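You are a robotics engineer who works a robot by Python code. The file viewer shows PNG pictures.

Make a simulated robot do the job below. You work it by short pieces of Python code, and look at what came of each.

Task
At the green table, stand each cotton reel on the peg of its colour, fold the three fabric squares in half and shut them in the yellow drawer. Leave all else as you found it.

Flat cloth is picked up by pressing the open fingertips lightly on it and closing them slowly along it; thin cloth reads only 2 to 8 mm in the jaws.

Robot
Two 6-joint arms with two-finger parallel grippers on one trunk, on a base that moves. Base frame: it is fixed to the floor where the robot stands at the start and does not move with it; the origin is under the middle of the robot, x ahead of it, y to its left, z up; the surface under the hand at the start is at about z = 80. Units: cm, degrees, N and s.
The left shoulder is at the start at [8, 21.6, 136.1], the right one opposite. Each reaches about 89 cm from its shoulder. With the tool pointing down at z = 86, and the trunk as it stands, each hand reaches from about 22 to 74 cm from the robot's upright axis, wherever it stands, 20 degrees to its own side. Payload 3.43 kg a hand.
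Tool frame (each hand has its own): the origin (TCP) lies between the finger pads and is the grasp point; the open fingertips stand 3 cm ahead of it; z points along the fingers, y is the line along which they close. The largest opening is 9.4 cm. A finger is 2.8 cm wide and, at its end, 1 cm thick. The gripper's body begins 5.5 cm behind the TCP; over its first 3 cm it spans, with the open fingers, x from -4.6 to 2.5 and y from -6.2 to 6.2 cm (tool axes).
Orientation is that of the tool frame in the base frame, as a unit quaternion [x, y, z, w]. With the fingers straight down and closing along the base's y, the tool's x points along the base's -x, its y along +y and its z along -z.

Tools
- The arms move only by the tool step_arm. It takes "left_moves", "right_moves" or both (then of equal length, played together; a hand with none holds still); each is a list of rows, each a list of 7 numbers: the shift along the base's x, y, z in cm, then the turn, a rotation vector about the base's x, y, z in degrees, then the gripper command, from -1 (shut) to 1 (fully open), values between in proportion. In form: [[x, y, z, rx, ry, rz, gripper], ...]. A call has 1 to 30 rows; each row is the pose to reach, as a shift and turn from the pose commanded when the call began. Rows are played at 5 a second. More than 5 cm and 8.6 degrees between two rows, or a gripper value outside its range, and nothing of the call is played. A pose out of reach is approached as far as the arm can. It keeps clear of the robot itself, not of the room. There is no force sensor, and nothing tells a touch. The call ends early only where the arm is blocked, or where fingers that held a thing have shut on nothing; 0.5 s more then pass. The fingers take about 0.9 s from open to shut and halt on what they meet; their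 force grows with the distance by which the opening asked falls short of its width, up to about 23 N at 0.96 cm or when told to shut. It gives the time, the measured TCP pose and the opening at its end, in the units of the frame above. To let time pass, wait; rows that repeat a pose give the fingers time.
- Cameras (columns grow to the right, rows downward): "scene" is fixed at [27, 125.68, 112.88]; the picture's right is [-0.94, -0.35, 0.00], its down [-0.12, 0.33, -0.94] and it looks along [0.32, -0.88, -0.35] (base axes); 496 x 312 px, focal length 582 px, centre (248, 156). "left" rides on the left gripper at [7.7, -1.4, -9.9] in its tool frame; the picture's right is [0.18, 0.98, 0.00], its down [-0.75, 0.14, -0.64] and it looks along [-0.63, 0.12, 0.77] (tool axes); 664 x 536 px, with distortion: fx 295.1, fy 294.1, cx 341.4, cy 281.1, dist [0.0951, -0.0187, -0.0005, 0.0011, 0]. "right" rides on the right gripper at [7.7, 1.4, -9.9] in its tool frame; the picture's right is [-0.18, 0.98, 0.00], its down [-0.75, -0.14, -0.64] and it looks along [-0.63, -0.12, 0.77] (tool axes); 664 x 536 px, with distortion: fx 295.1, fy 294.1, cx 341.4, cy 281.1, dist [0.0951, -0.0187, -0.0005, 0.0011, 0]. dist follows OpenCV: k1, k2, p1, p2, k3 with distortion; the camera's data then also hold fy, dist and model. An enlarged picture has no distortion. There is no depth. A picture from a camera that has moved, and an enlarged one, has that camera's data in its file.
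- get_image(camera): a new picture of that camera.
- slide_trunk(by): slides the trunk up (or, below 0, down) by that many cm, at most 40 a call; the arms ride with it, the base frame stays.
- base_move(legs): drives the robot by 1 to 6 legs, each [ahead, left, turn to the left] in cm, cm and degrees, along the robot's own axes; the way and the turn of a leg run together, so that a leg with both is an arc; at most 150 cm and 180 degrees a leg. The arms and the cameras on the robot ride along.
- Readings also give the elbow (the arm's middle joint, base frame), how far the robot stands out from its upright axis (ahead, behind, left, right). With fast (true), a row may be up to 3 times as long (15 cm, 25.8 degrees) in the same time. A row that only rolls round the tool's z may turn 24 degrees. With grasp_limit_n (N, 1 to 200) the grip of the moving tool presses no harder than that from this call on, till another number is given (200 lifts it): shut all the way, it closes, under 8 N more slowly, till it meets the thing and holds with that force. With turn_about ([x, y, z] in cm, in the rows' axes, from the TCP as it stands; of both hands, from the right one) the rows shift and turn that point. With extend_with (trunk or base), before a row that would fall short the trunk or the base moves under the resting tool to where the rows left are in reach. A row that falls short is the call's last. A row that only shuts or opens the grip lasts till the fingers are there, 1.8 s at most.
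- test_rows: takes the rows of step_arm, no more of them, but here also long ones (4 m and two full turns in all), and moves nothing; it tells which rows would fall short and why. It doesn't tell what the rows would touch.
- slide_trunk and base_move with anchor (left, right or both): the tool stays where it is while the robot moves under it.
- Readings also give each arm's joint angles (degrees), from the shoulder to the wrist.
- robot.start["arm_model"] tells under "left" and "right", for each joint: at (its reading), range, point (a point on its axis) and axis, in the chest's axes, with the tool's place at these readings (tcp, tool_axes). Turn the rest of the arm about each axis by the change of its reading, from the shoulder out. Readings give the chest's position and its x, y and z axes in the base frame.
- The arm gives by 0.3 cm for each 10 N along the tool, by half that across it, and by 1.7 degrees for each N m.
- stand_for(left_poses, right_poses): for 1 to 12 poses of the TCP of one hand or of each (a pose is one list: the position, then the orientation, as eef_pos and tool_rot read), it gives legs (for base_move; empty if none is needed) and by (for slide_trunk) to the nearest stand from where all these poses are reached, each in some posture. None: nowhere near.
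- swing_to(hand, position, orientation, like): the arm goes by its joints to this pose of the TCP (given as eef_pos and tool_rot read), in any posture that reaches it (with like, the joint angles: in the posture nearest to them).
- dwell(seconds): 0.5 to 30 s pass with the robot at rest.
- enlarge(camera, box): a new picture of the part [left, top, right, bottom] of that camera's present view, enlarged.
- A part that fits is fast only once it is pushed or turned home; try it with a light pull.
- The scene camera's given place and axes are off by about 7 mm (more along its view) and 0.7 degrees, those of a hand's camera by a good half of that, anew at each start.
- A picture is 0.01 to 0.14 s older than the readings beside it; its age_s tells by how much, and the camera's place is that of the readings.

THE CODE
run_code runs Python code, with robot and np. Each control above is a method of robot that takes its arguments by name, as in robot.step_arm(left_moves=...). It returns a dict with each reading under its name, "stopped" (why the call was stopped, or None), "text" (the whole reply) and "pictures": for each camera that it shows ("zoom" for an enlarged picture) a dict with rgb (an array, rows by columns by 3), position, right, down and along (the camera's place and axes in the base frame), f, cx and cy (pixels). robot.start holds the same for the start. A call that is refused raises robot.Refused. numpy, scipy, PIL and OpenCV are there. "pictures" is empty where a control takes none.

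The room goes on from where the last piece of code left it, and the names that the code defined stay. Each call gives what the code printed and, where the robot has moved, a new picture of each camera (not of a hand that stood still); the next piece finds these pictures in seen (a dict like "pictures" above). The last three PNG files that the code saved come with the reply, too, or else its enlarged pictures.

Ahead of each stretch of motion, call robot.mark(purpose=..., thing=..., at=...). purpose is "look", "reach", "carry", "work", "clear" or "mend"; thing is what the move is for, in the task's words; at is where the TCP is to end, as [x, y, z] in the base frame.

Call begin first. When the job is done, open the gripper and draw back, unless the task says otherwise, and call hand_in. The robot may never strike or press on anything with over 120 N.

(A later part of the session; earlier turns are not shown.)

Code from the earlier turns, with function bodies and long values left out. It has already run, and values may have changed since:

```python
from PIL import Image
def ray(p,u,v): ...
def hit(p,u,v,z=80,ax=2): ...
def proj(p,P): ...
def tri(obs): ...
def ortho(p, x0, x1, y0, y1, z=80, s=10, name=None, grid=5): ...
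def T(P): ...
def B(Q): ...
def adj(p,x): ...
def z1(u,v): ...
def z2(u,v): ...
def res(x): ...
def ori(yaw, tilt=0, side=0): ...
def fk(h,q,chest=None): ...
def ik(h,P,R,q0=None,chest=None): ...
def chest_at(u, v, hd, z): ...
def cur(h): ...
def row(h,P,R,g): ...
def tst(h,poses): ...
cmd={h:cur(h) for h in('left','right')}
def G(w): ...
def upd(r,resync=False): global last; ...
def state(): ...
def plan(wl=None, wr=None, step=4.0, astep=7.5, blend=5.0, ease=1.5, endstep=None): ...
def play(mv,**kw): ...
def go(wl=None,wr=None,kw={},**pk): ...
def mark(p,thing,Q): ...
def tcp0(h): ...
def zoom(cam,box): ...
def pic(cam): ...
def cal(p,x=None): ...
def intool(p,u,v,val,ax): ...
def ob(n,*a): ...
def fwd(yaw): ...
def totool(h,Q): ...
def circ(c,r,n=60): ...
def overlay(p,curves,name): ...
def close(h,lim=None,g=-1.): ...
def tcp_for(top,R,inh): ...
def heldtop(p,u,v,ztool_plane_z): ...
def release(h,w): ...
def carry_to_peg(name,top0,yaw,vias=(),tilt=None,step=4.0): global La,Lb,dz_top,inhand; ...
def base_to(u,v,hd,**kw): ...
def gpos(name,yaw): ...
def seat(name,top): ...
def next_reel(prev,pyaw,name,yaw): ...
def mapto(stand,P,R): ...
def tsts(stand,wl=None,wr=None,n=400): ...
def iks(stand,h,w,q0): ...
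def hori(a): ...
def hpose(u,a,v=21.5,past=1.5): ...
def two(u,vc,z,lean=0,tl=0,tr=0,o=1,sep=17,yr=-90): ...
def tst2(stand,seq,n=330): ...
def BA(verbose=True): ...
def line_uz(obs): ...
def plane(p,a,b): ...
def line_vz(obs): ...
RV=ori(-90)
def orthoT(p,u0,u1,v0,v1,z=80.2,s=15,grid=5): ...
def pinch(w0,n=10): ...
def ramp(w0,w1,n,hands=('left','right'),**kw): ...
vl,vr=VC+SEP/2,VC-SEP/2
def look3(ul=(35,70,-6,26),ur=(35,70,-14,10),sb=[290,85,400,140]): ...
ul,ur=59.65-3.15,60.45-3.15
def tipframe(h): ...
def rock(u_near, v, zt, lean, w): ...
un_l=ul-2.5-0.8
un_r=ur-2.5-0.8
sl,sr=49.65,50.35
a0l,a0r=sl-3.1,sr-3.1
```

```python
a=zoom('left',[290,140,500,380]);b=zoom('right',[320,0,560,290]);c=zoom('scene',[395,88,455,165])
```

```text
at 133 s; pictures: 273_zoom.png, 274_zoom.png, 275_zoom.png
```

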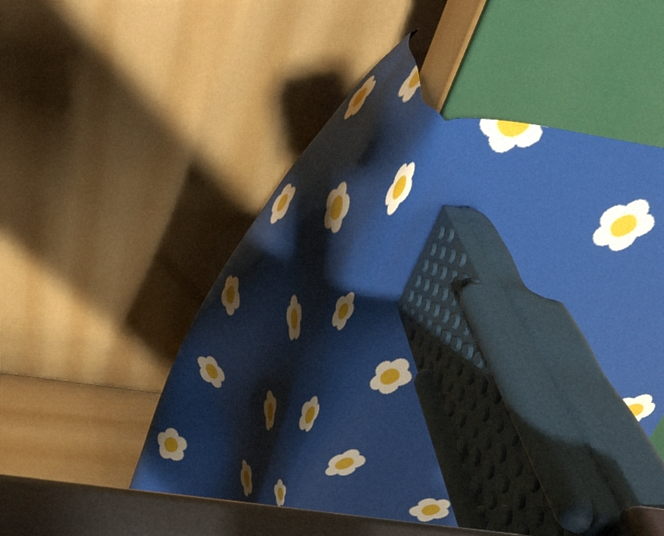

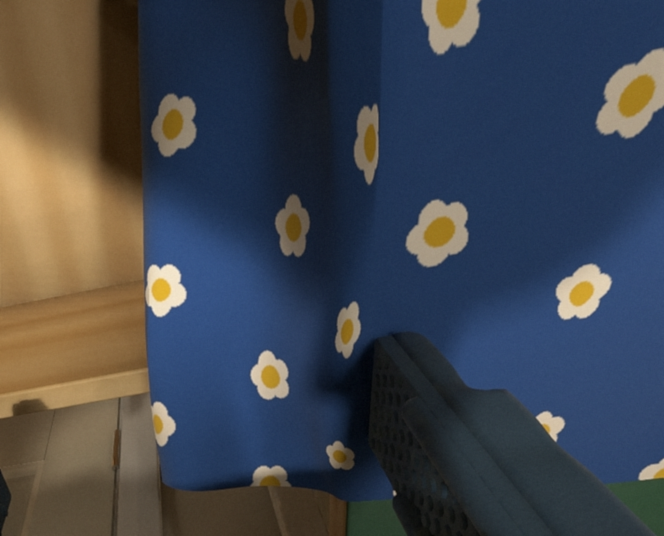

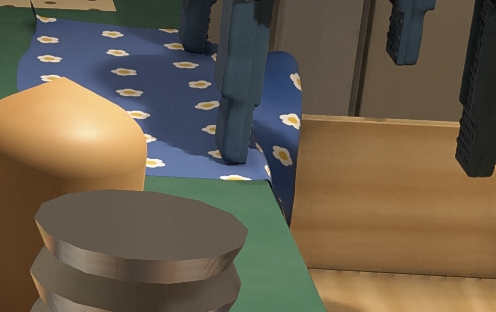

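```python
mark('mend','blue fabric square',(36.2,vl,83.0))
go([((31.4,vl,84.3),RV,None),((38.4,vl,84.3),RV,3.8),((38.4,vl,82.98),RV,3.8)],[((31.1,vr,84.3),RV,None),((38.4,vr,84.3),RV,3.8),((38.4,vr,83.02),RV,3.8)],step=1.3,ease=1.5,blend=.6);state()
go([((36.2,vl,82.98),RV,None)],[((36.0,vr,83.02),RV,None)],step=.5,ease=1);state()
_=look3(ul=(25,60,-6,26),ur=(25,60,-14,10),sb=[385,88,455,165])
```

```text
left T [38.42 15.16 83.1 ] w 3.84 off cmd [0.02 0.01 0.12] 0.19 q [-30.3, 13.1, 0.0, 94.5, 0.0, -107.6, -60.2]
right T [38.43 -2.36 83.14] w 3.72 off cmd [ 0.03 -0.01  0.12] 0.37 q [-6.0, 3.9, 0.0, 106.3, -0.2, -110.0, 96.3]
t 135.2 chest T [ -6.86  15.04 132.  ] stopped None
left T [36.26 15.17 83.08] w 3.62 off cmd [0.06 0.01 0.1 ] 0.41 q [-31.9, 9.8, 0.0, 98.9, -0.2, -108.3, -58.6]
right T [36.12 -2.4  83.1 ] w 3.79 off cmd [ 0.12 -0.05  0.08] 0.67 q [-6.4, 0.1, 0.0, 110.7, -0.2, -110.3, 96.7]
t 137.2 chest T [ -6.78  15.02 131.99] stopped None
at 137 s; pictures: scene, right, left, a.png, c.png
```

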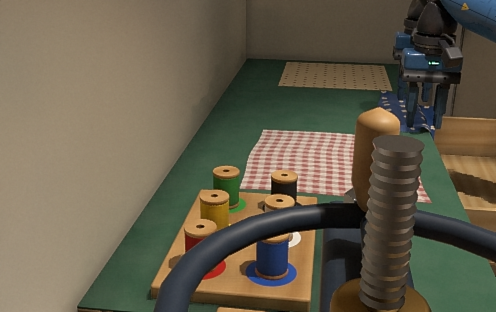

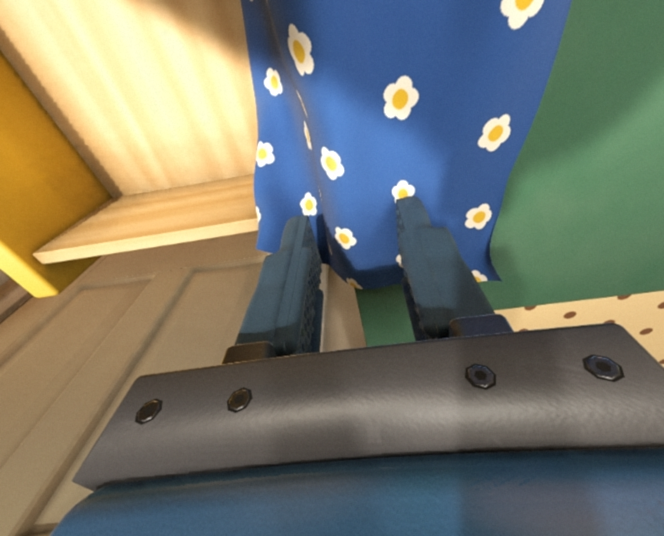

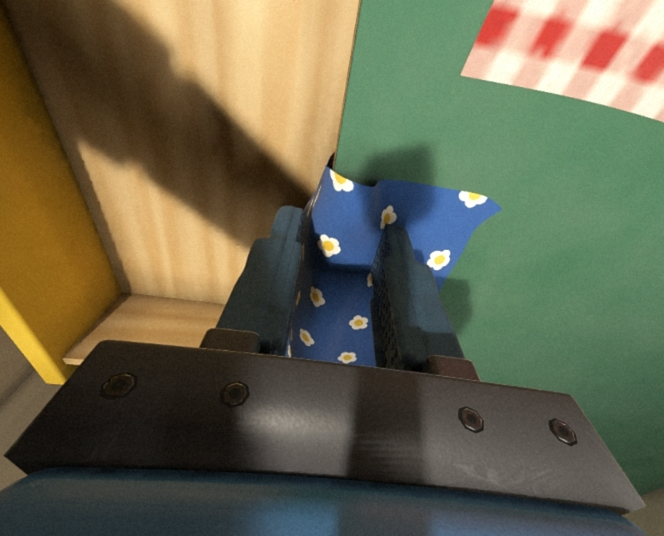

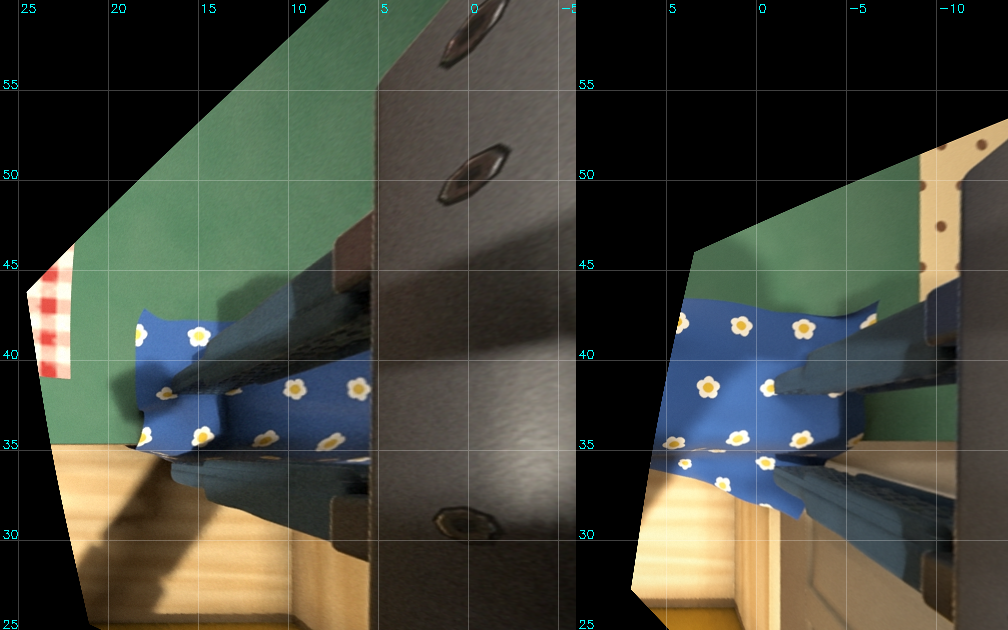

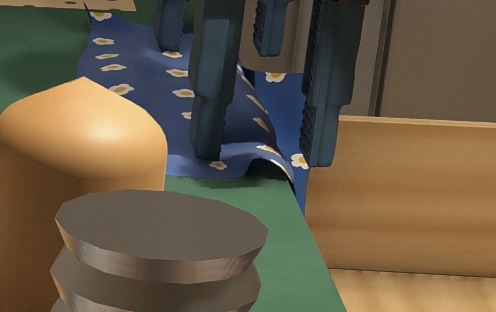

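```python
a=zoom('left',[270,140,510,370]);b=zoom('right',[230,20,520,300]);c=zoom('scene',[375,100,445,145])
```

```text
at 137 s; pictures: 284_zoom.png, 285_zoom.png, 286_zoom.png
```

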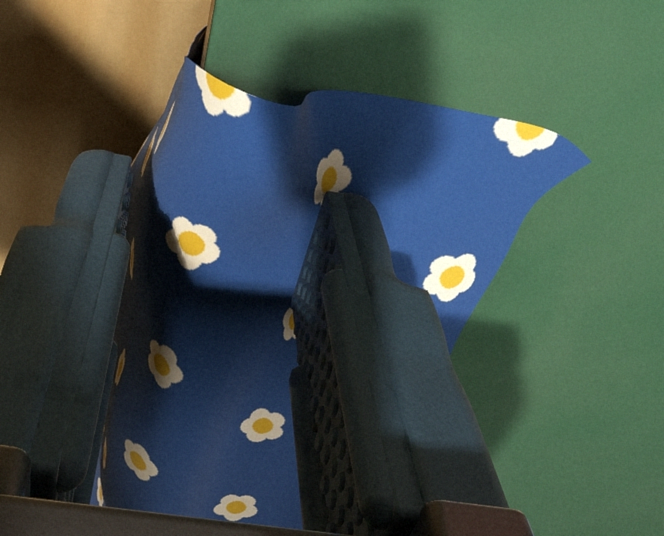

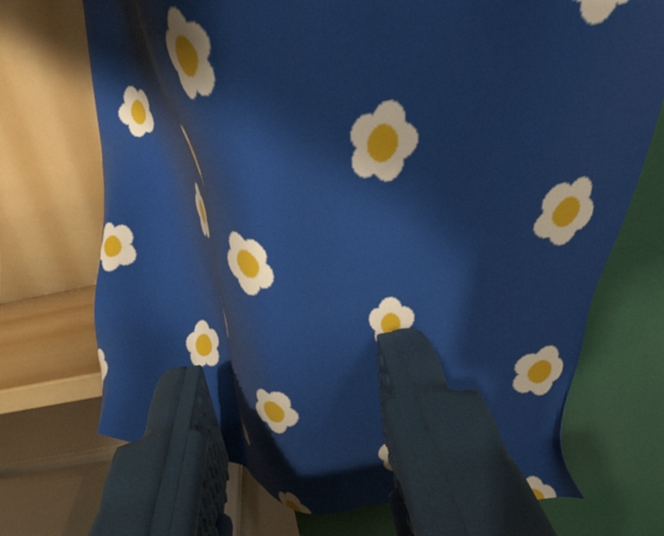

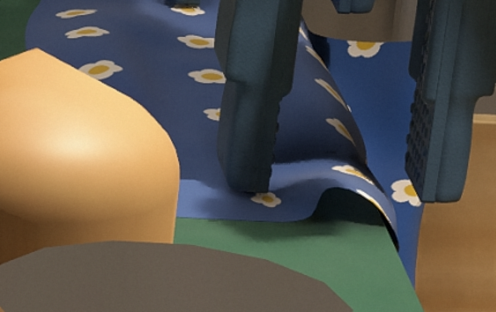

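```python
vl,vr=vl+3,vr+3
mark('mend','blue fabric square',(40.6,vl,83.0))
go([((40.65,vl,82.98),RV,None)],[((40.1,vr,83.02),RV,None)],step=.6,ease=1);state()
_=look3(ul=(25,60,-3,29),ur=(25,60,-11,13),sb=[365,95,445,150])
```

```text
left T [40.58 18.12 83.1 ] w 3.82 off cmd [-0.07 -0.03  0.12] 0.16 q [-25.4, 14.0, 0.0, 93.3, 0.1, -107.4, -65.0]
right T [40.01  0.6  83.13] w 3.79 off cmd [-0.09 -0.05  0.11] 0.37 q [-10.1, 7.2, 0.0, 102.3, -0.3, -109.5, 100.4]
t 139.6 chest T [ -6.9   14.98 131.98] stopped None
at 140 s; pictures: scene, right, left, a.png, c.png
```

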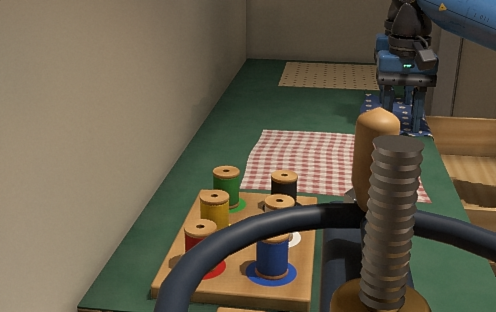

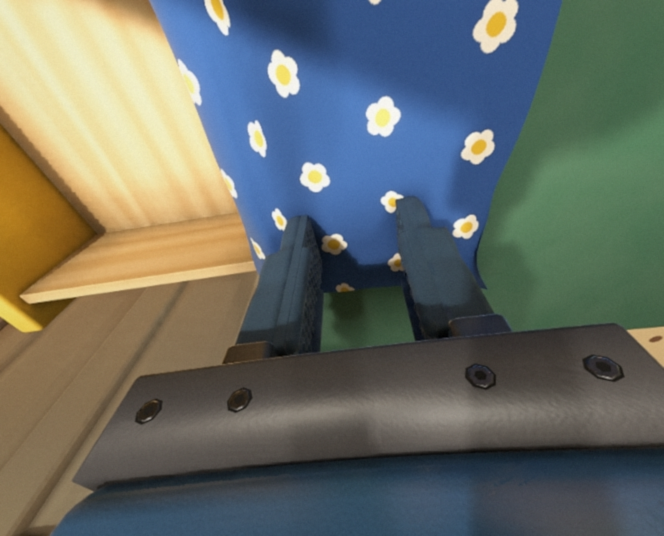

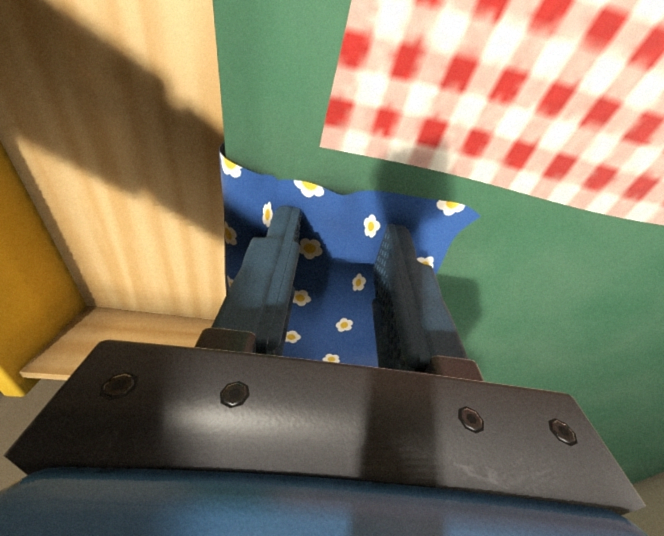

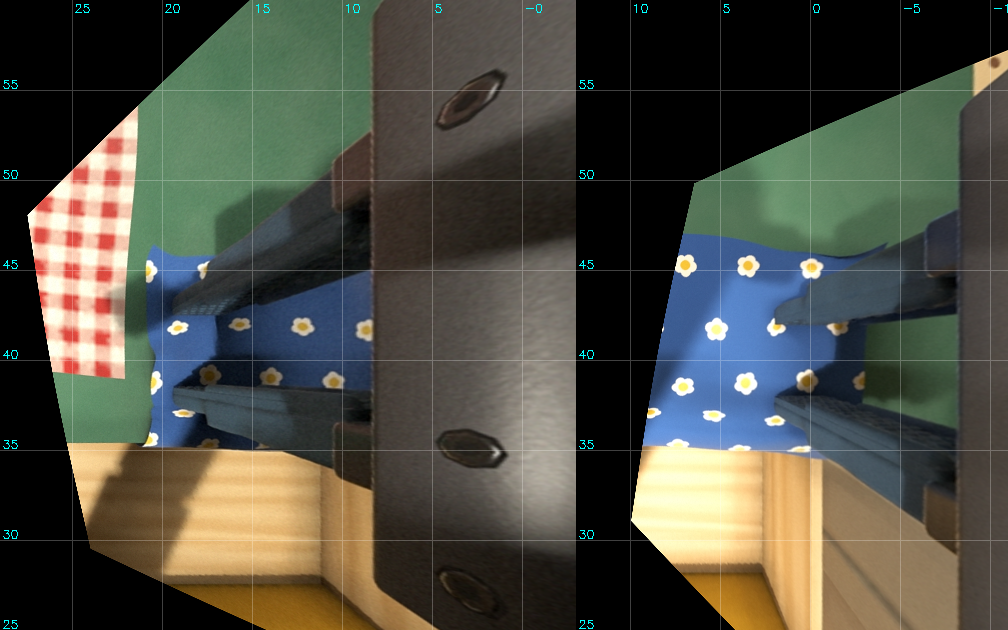

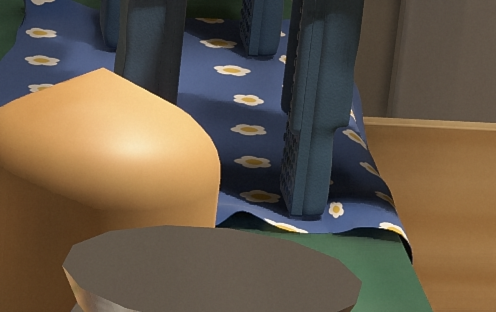

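```python
mark('mend','blue fabric square',(35.6,vl,83.0))
go([((40.65,vl,84.7),RV,None),((36.9,vl,84.7),RV,5.0),((36.9,vl,82.98),RV,5.0)],[((40.1,vr,84.7),RV,None),((36.7,vr,84.7),RV,5.0),((36.7,vr,83.02),RV,5.0)],step=1.3,ease=1.5,blend=.6);state()
Lq,Rq,c0=look3(ul=(25,55,-3,29),ur=(25,55,-11,13),sb=[375,100,445,145])
```

```text
left T [36.84 18.12 83.09] w 4.97 off cmd [-0.06 -0.03  0.11] 0.17 q [-27.8, 8.6, 0.0, 100.4, -0.1, -108.9, -62.6]
right T [36.69  0.63 83.11] w 4.97 off cmd [-0.01 -0.02  0.09] 0.36 q [-11.1, 2.0, 0.0, 108.5, -0.3, -110.3, 101.4]
t 141.8 chest T [ -6.89  14.99 132.  ] stopped None
at 142 s; pictures: scene, right, left, a.png, c.png
```

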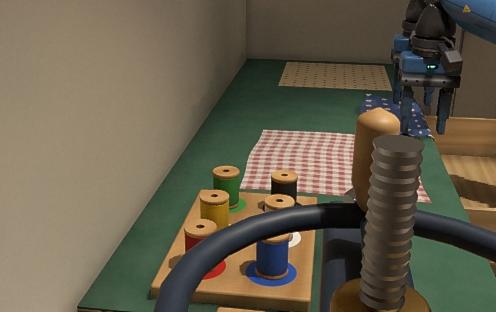

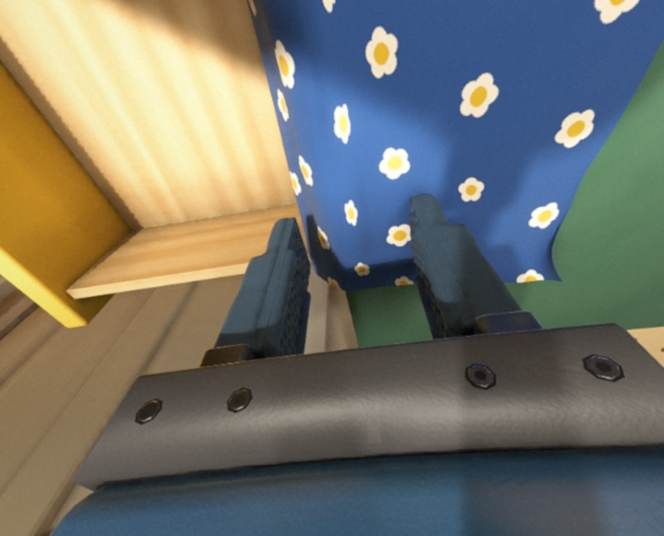

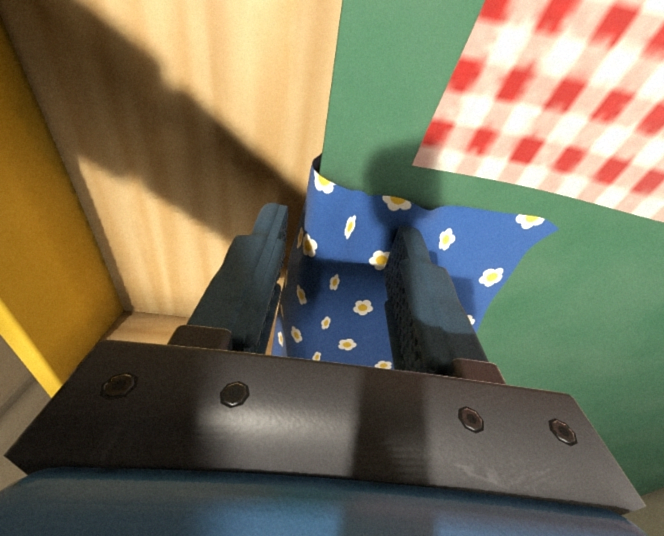

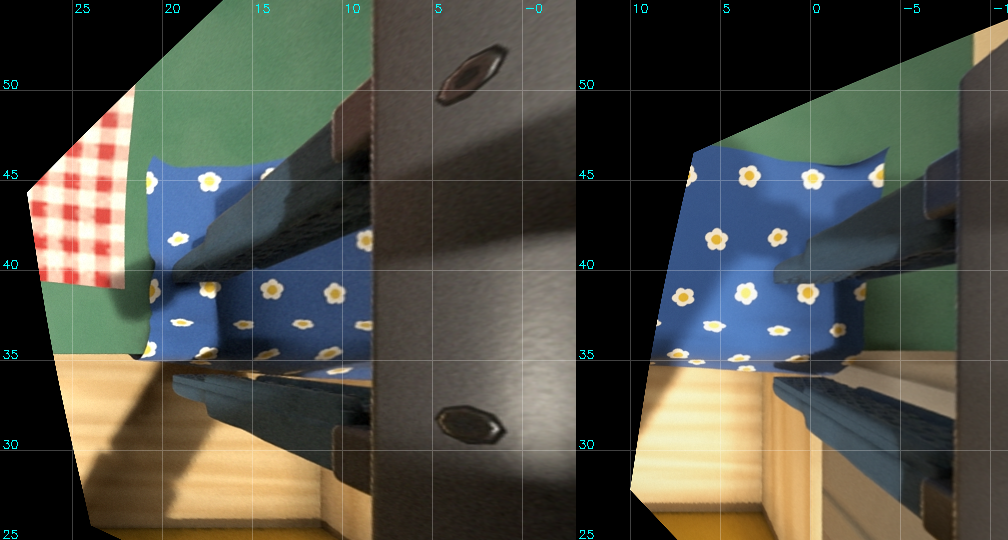

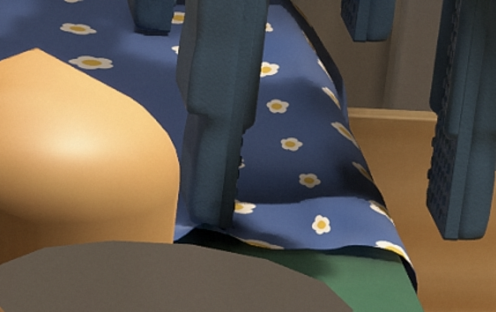

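```python
c=zoom('scene',[398,122,440,148]);a=zoom('left',[290,150,430,270])
```

```text
at 142 s; pictures: 299_zoom.png, 300_zoom.png
```

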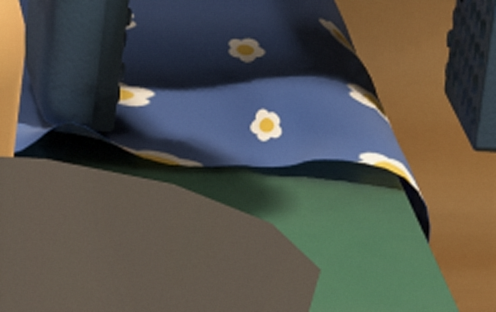

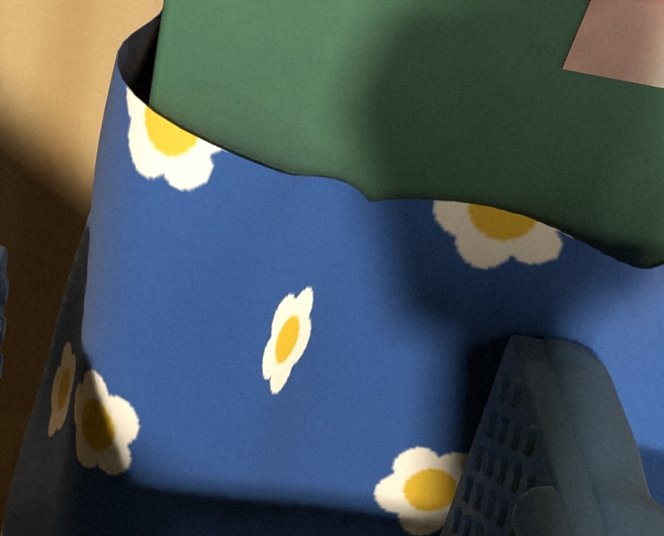

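```python
mark('work','blue fabric square',(35.5,vl,83.0))
go([((35.5,vl,82.98),RV,None)],[((35.5,vr,83.02),RV,None)],step=.4,ease=1);state()
Lq,Rq,c0=look3(ul=(25,55,-3,29),ur=(25,55,-11,13),sb=[390,105,450,145])
a=zoom('left',[290,150,460,300]);Image.fromarray(a['rgb']).save('b.png')
```

```text
left T [35.65 18.14 83.08] w 4.99 off cmd [ 0.15 -0.01  0.1 ] 0.33 q [-28.6, 6.8, 0.0, 102.8, -0.2, -109.3, -61.7]
right T [35.67  0.64 83.1 ] w 5.02 off cmd [ 0.17 -0.01  0.08] 0.65 q [-11.5, 0.2, 0.0, 110.6, -0.3, -110.3, 101.7]
t 143.3 chest T [ -6.78  15.02 131.99] stopped None
at 144 s; pictures: scene, right, left, a.png, c.png, b.png
```

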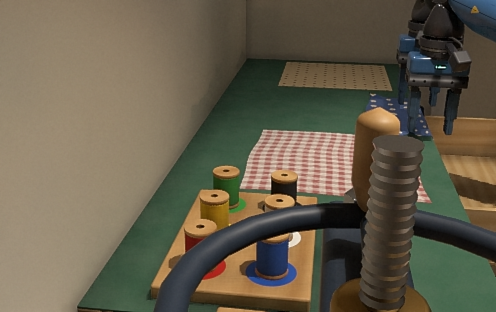

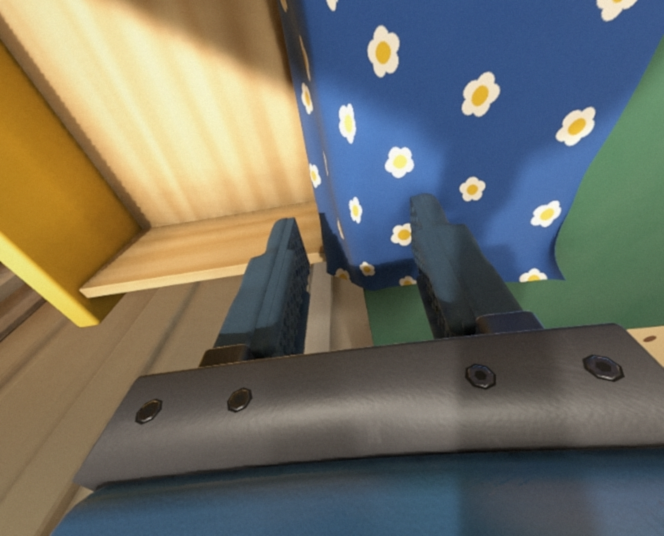

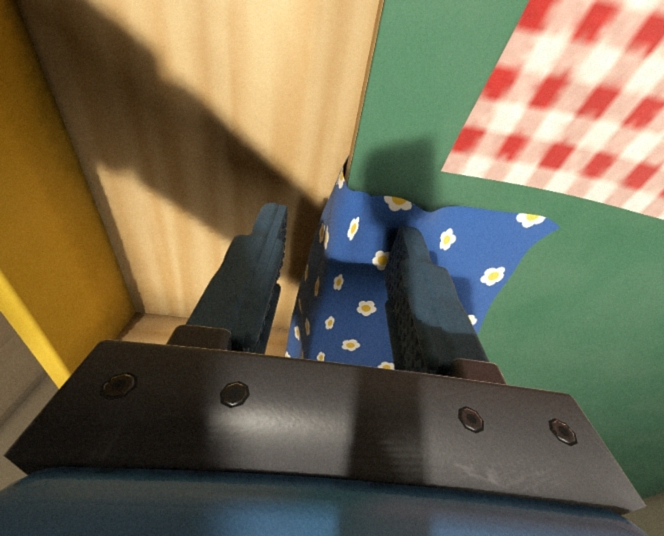

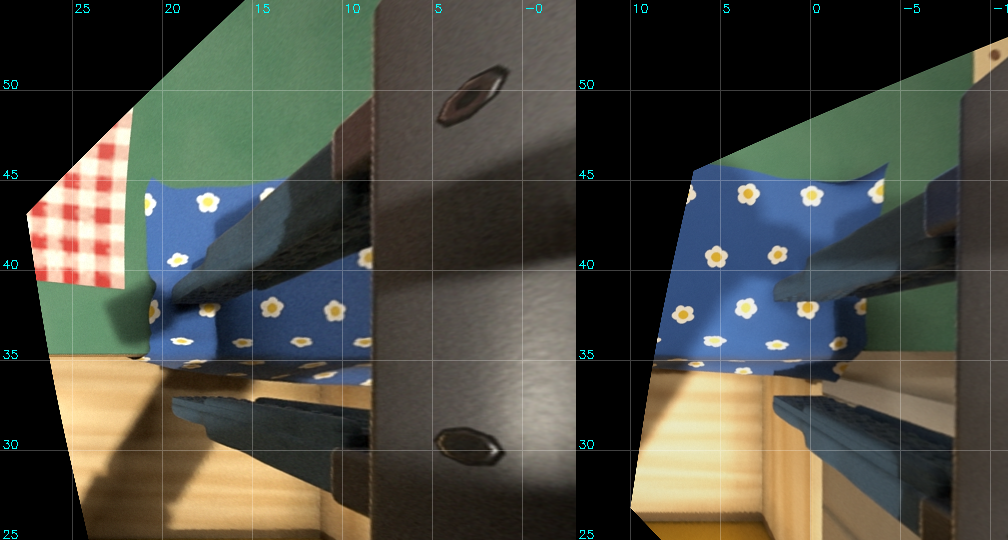

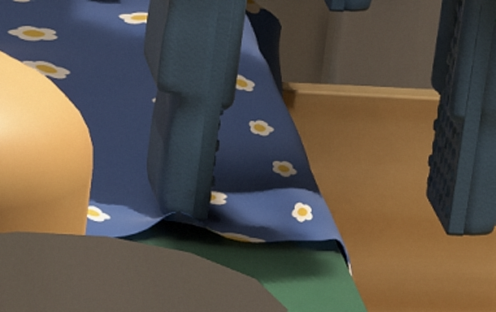

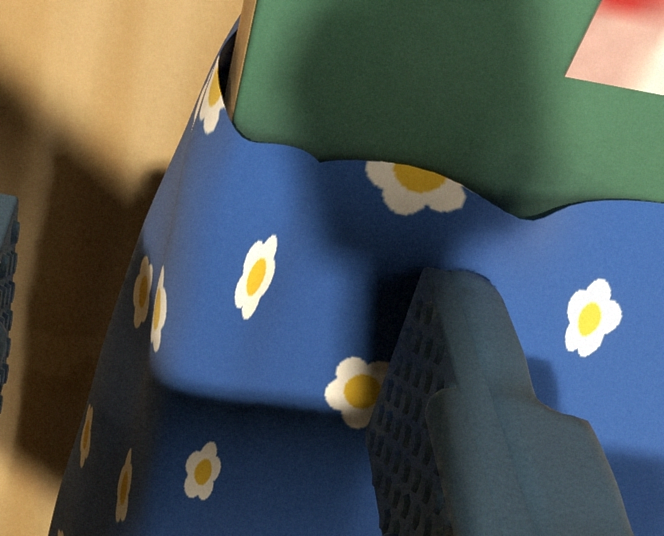

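```python
UC=35.35
def corner_pose(v,zt,e,d,lean=None,w=None):
    # far inner tip edge at (UC+e, zt); near inner tip edge d lower, at u=UC (or given by lean and w)
    if lean is None: lean=np.degrees(np.arctan2(d,e));w=np.hypot(e,d)
    R=ori(-90,0,lean);y=T(R.apply([0,1,0]));z=T(R.apply([0,0,1]))
    return np.array([UC+e,v,zt])-y*w/2-3*z,R,w
def both(f,**k): return [x for x in f(vl,80.0)],[x for x in f(vr,80.04)]
mark('work','blue fabric square',corner_pose(vl,80,0,0,25,0)[0])
wl,wr=both(lambda v,zt:[corner_pose(v,zt,2.7,0,8,4.8),corner_pose(v,zt,2.7,0,17,4.5),corner_pose(v,zt,2.7,0,25,4.1),corner_pose(v,zt,2.7,1.26)])
go(wl,wr,step=.5,astep=4,blend=.2,ease=1);state()
Lq,Rq,c0=look3(ul=(25,55,-3,29),ur=(25,55,-11,13),sb=[390,105,450,145])
a=zoom('left',[260,150,430,300]);Image.fromarray(a['rgb']).save('b.png')
```

```text
left T [35.24 18.13 82.18] w 2.93 off cmd [-0.19 -0.02  0.09] 0.24 q [-36.3, -5.8, 0.0, 111.7, -14.5, -85.3, -55.6]
right T [35.29  0.66 82.2 ] w 3.0 off cmd [-0.14  0.01  0.07] 0.26 q [-15.3, -14.3, 0.0, 119.5, -6.6, -80.8, 105.4]
t 145.7 chest T [ -6.95  15.   131.98] stopped None
at 146 s; pictures: scene, right, left, a.png, c.png, b.png
```

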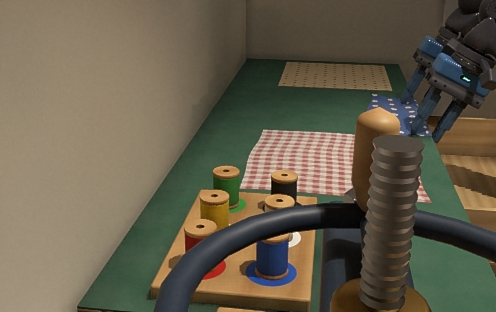

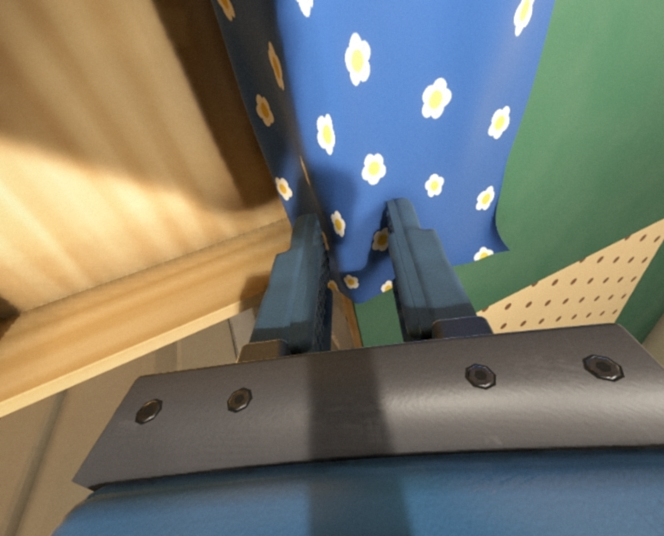

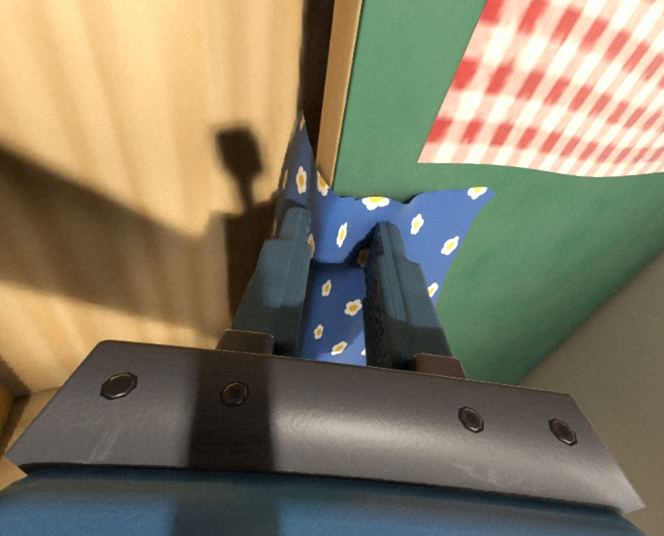

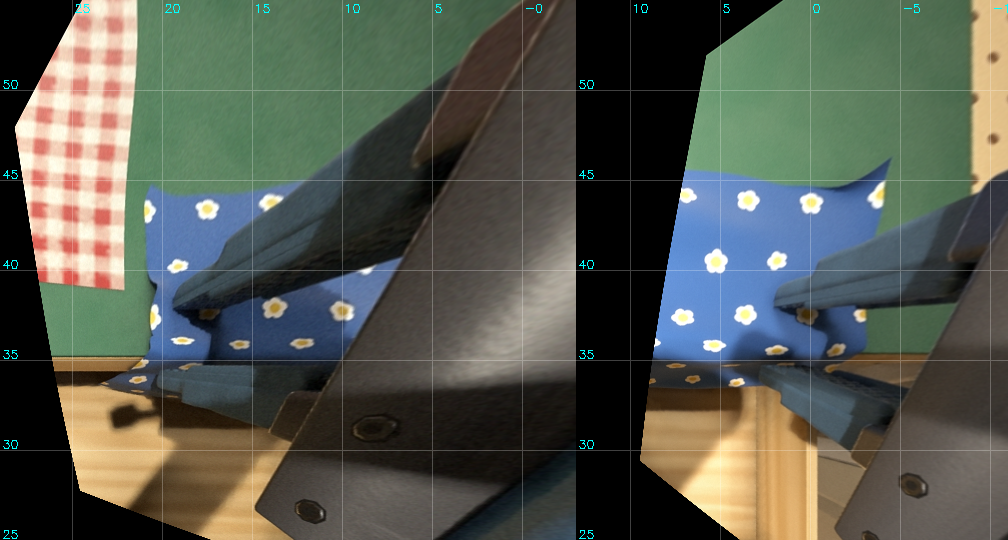

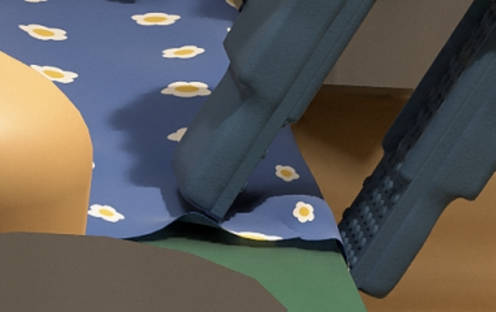

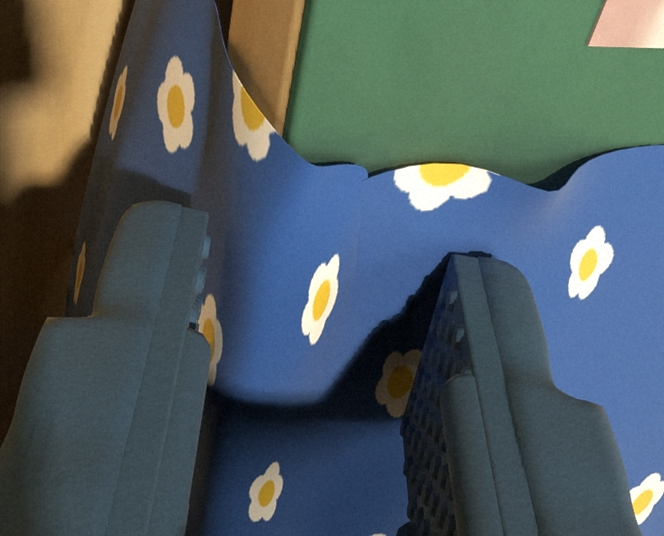

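```python
wl,wr=both(lambda v,zt:[corner_pose(v,zt,1.35,0.63)])
mv=plan(wl,wr,step=.25,ease=.3);print(len(mv['left_moves']));play(mv);state()
Lq,Rq,c0=look3(ul=(25,55,-3,29),ur=(25,55,-11,13),sb=[390,105,450,145])
a=zoom('left',[260,150,430,300]);Image.fromarray(a['rgb']).save('b.png')
```

```text
4
left T [34.75 18.16 82.48] w 1.51 off cmd [-0.01  0.01  0.08] 0.55 q [-37.0, -6.7, 0.0, 113.0, -14.8, -85.5, -55.1]
right T [34.82  0.62 82.5 ] w 1.54 off cmd [ 0.07 -0.03  0.06] 0.42 q [-15.6, -15.2, 0.0, 120.8, -6.8, -81.1, 105.5]
t 147.2 chest T [ -6.82  15.03 131.99] stopped None
at 148 s; pictures: scene, right, left, a.png, c.png, b.png
```

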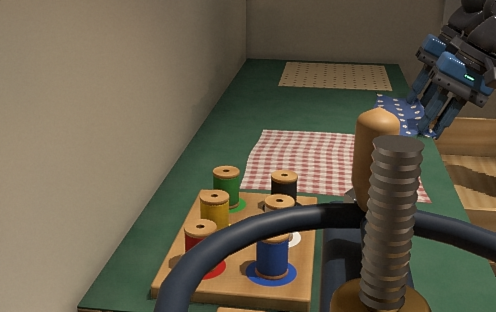

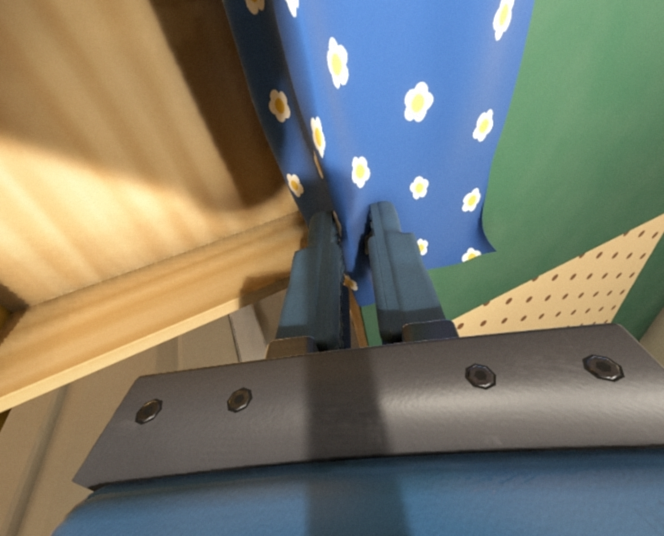

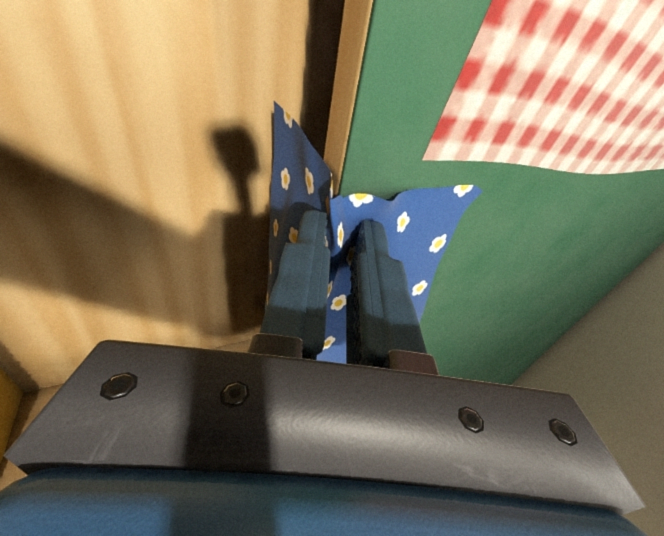

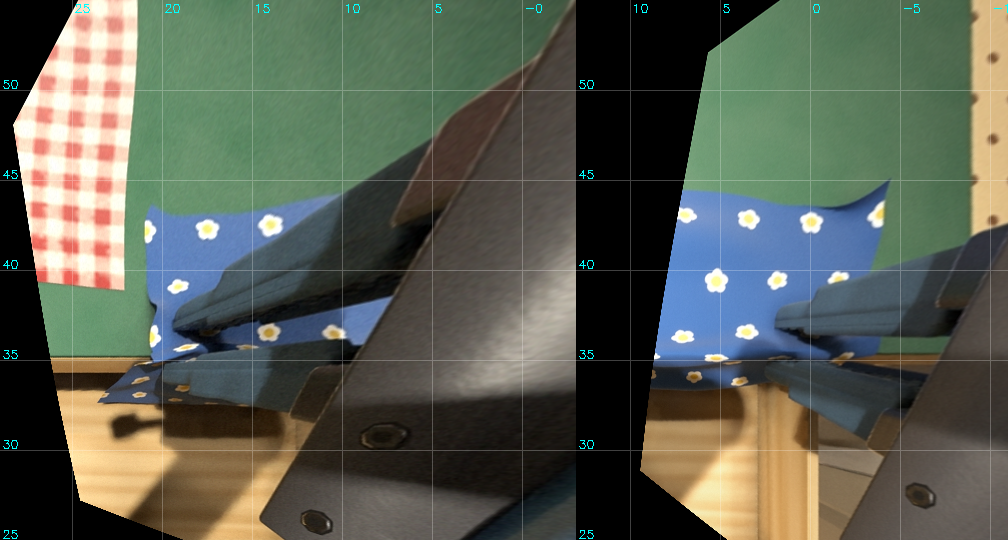

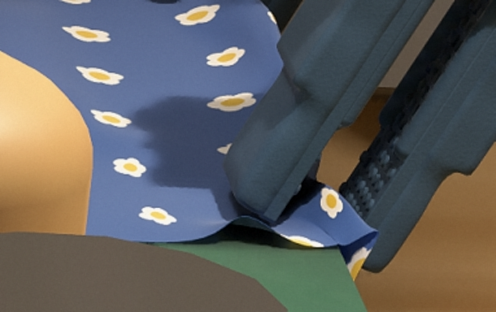

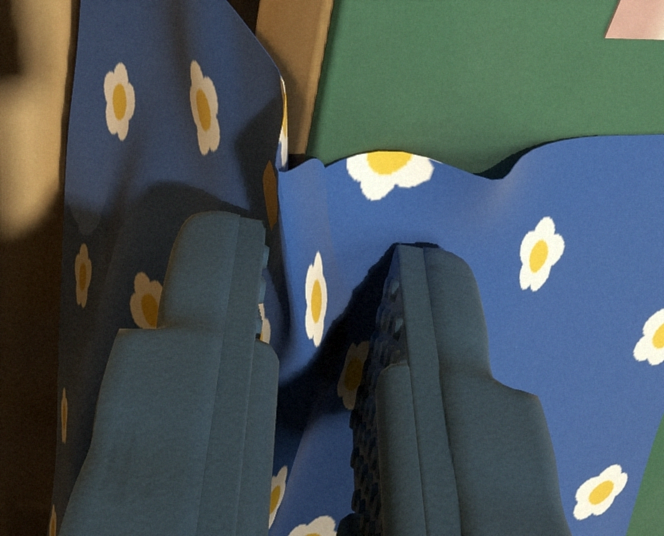

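```python
wl,wr=both(lambda v,zt:[corner_pose(v,zt+.03,0.0,0,25,0)])
mv=plan(wl,wr,step=.22,ease=.3);print(len(mv['left_moves']));play(mv);state()
Lq,Rq,c0=look3(ul=(25,55,-3,29),ur=(25,55,-11,13),sb=[390,105,450,145])
a=zoom('left',[260,150,430,300]);Image.fromarray(a['rgb']).save('b.png')
```

```text
4
left T [34.05 18.14 82.77] w 0.19 off cmd [-0.04 -0.01  0.02] 0.23 q [-37.6, -7.3, 0.0, 114.3, -14.8, -86.6, -54.7]
right T [34.08  0.61 82.79] w 0.19 off cmd [ 0.   -0.04  0.  ] 0.15 q [-16.0, -16.1, 0.0, 122.1, -7.0, -81.9, 105.9]
t 149.1 chest T [ -6.8   15.   131.98] stopped None
at 149 s; pictures: scene, right, left, a.png, c.png, b.png
```

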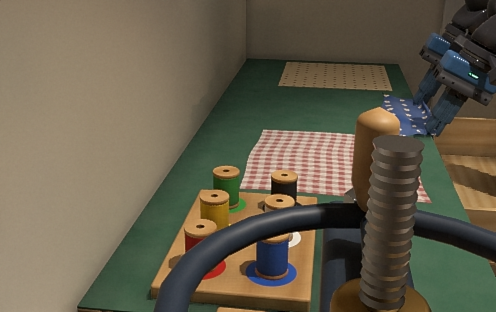

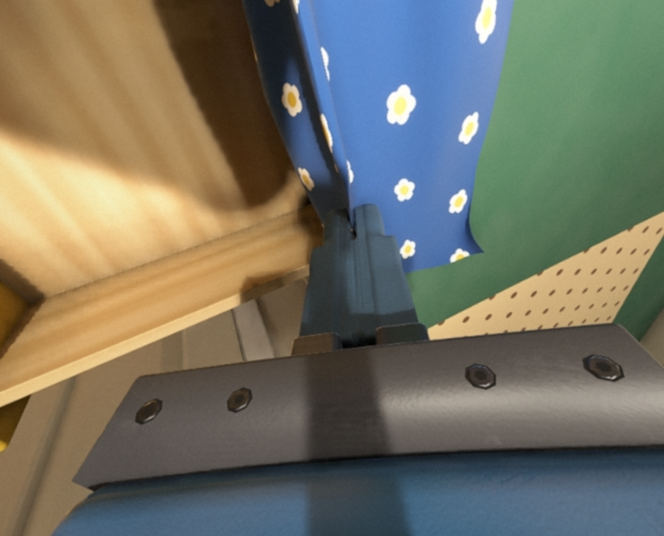

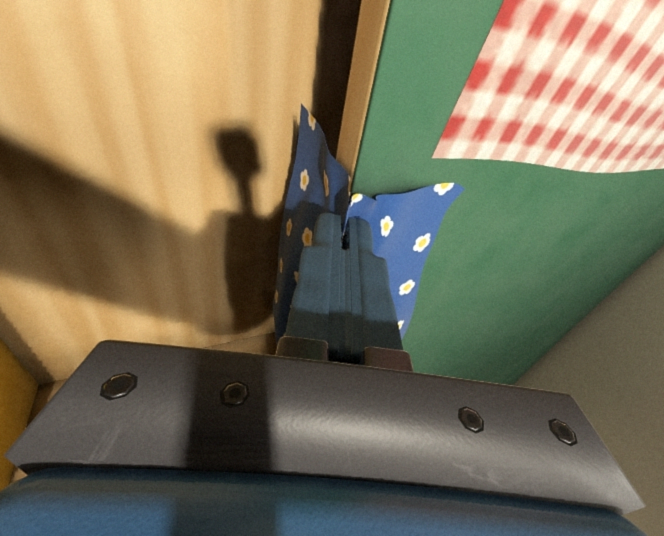

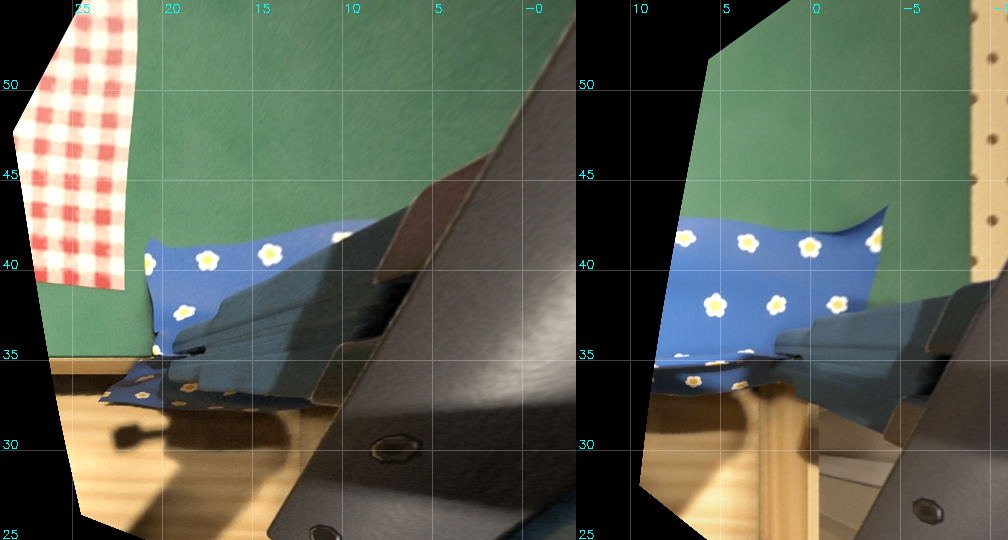

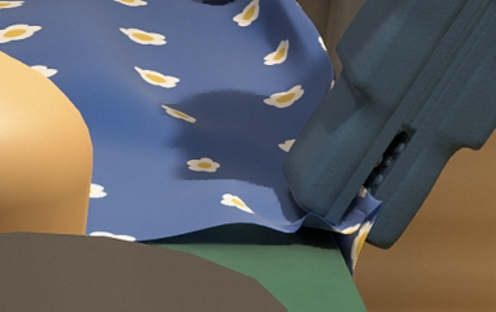

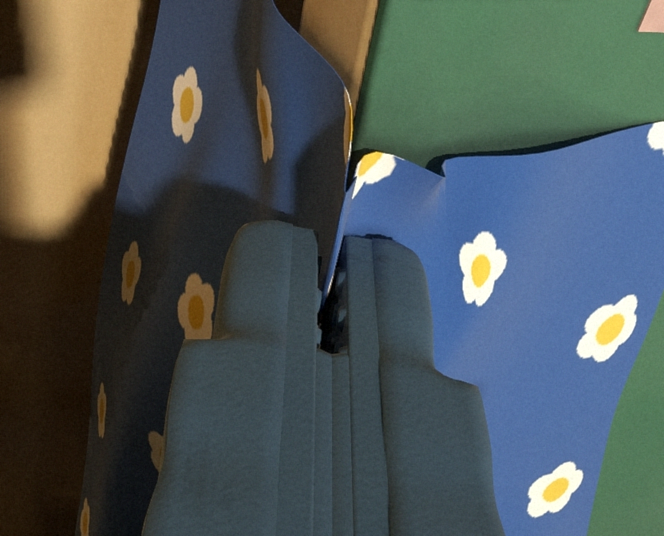

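```python
def tip(u,v,z,lean,w=None,tilt=0):
    R=ori(-90,tilt,lean);return np.array([u,v,z])-3*T(R.apply([0,0,1])),R,w
mark('work','blue fabric square',tip(29.5,vl,86,20)[0])
go([tip(33.5,vl,85,25),tip(29.5,vl,86,20)],[tip(33.5,vr,85,25),tip(29.5,vr,86,20)],step=1.2,blend=2,ease=1.5);state()
c=zoom('scene',[380,60,496,190]);a=zoom('left',[170,40,520,380]);b=zoom('right',[150,0,560,340])
```

```text
left T [28.48 18.19 88.73] w 0.19 off cmd [ 0.01  0.04 -0.09] 0.1 q [-42.4, -8.9, 0.0, 128.4, -13.6, -104.0, -53.2]
right T [28.54  0.6  88.73] w 0.19 off cmd [ 0.06 -0.05 -0.09] 0.38 q [-19.2, -19.2, 0.0, 136.9, -6.8, -98.8, 107.3]
t 151.7 chest T [ -6.78  15.   131.98] stopped None
at 152 s; pictures: scene, right, left, 329_zoom.png, 330_zoom.png, 331_zoom.png
```

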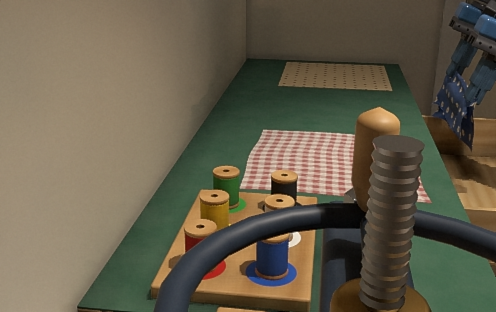

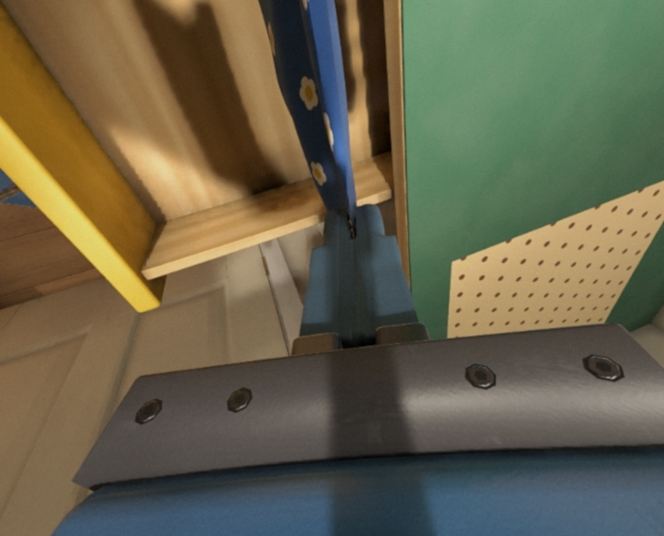

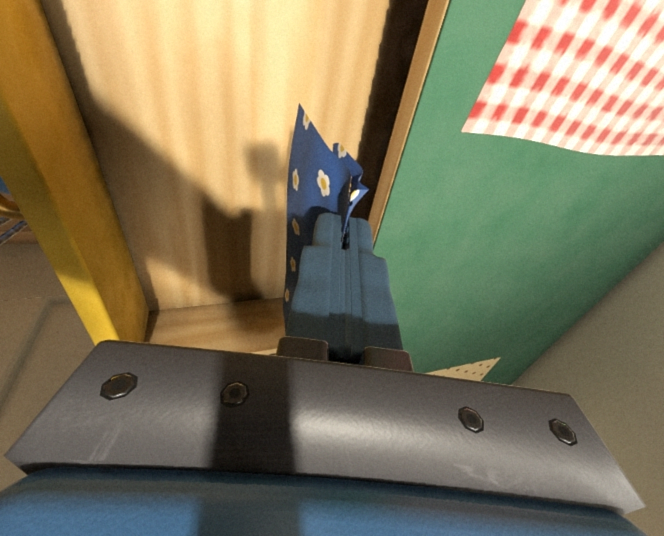

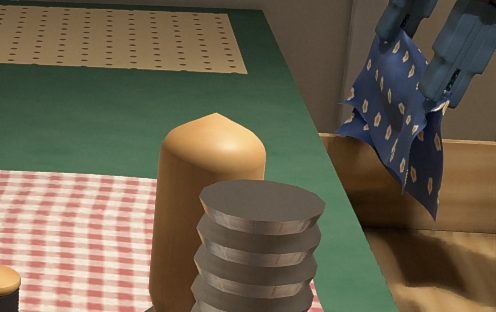

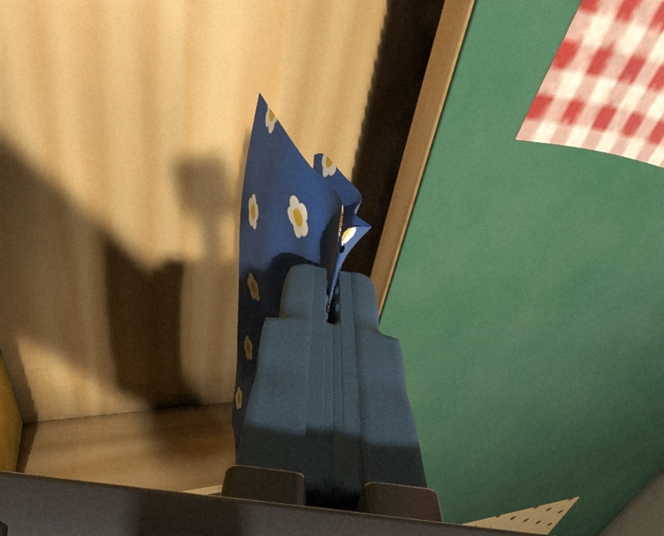

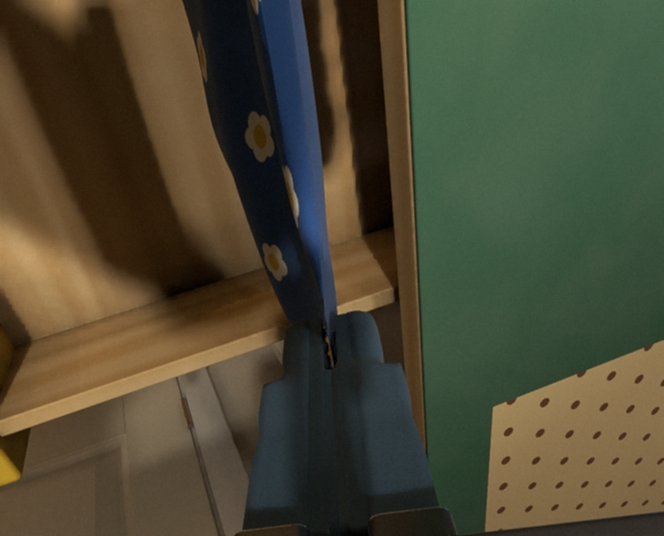

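```python
c=zoom('scene',[420,62,496,158]);a=zoom('left',[270,90,400,250])
```

```text
at 152 s; pictures: 333_zoom.png, 334_zoom.png
```

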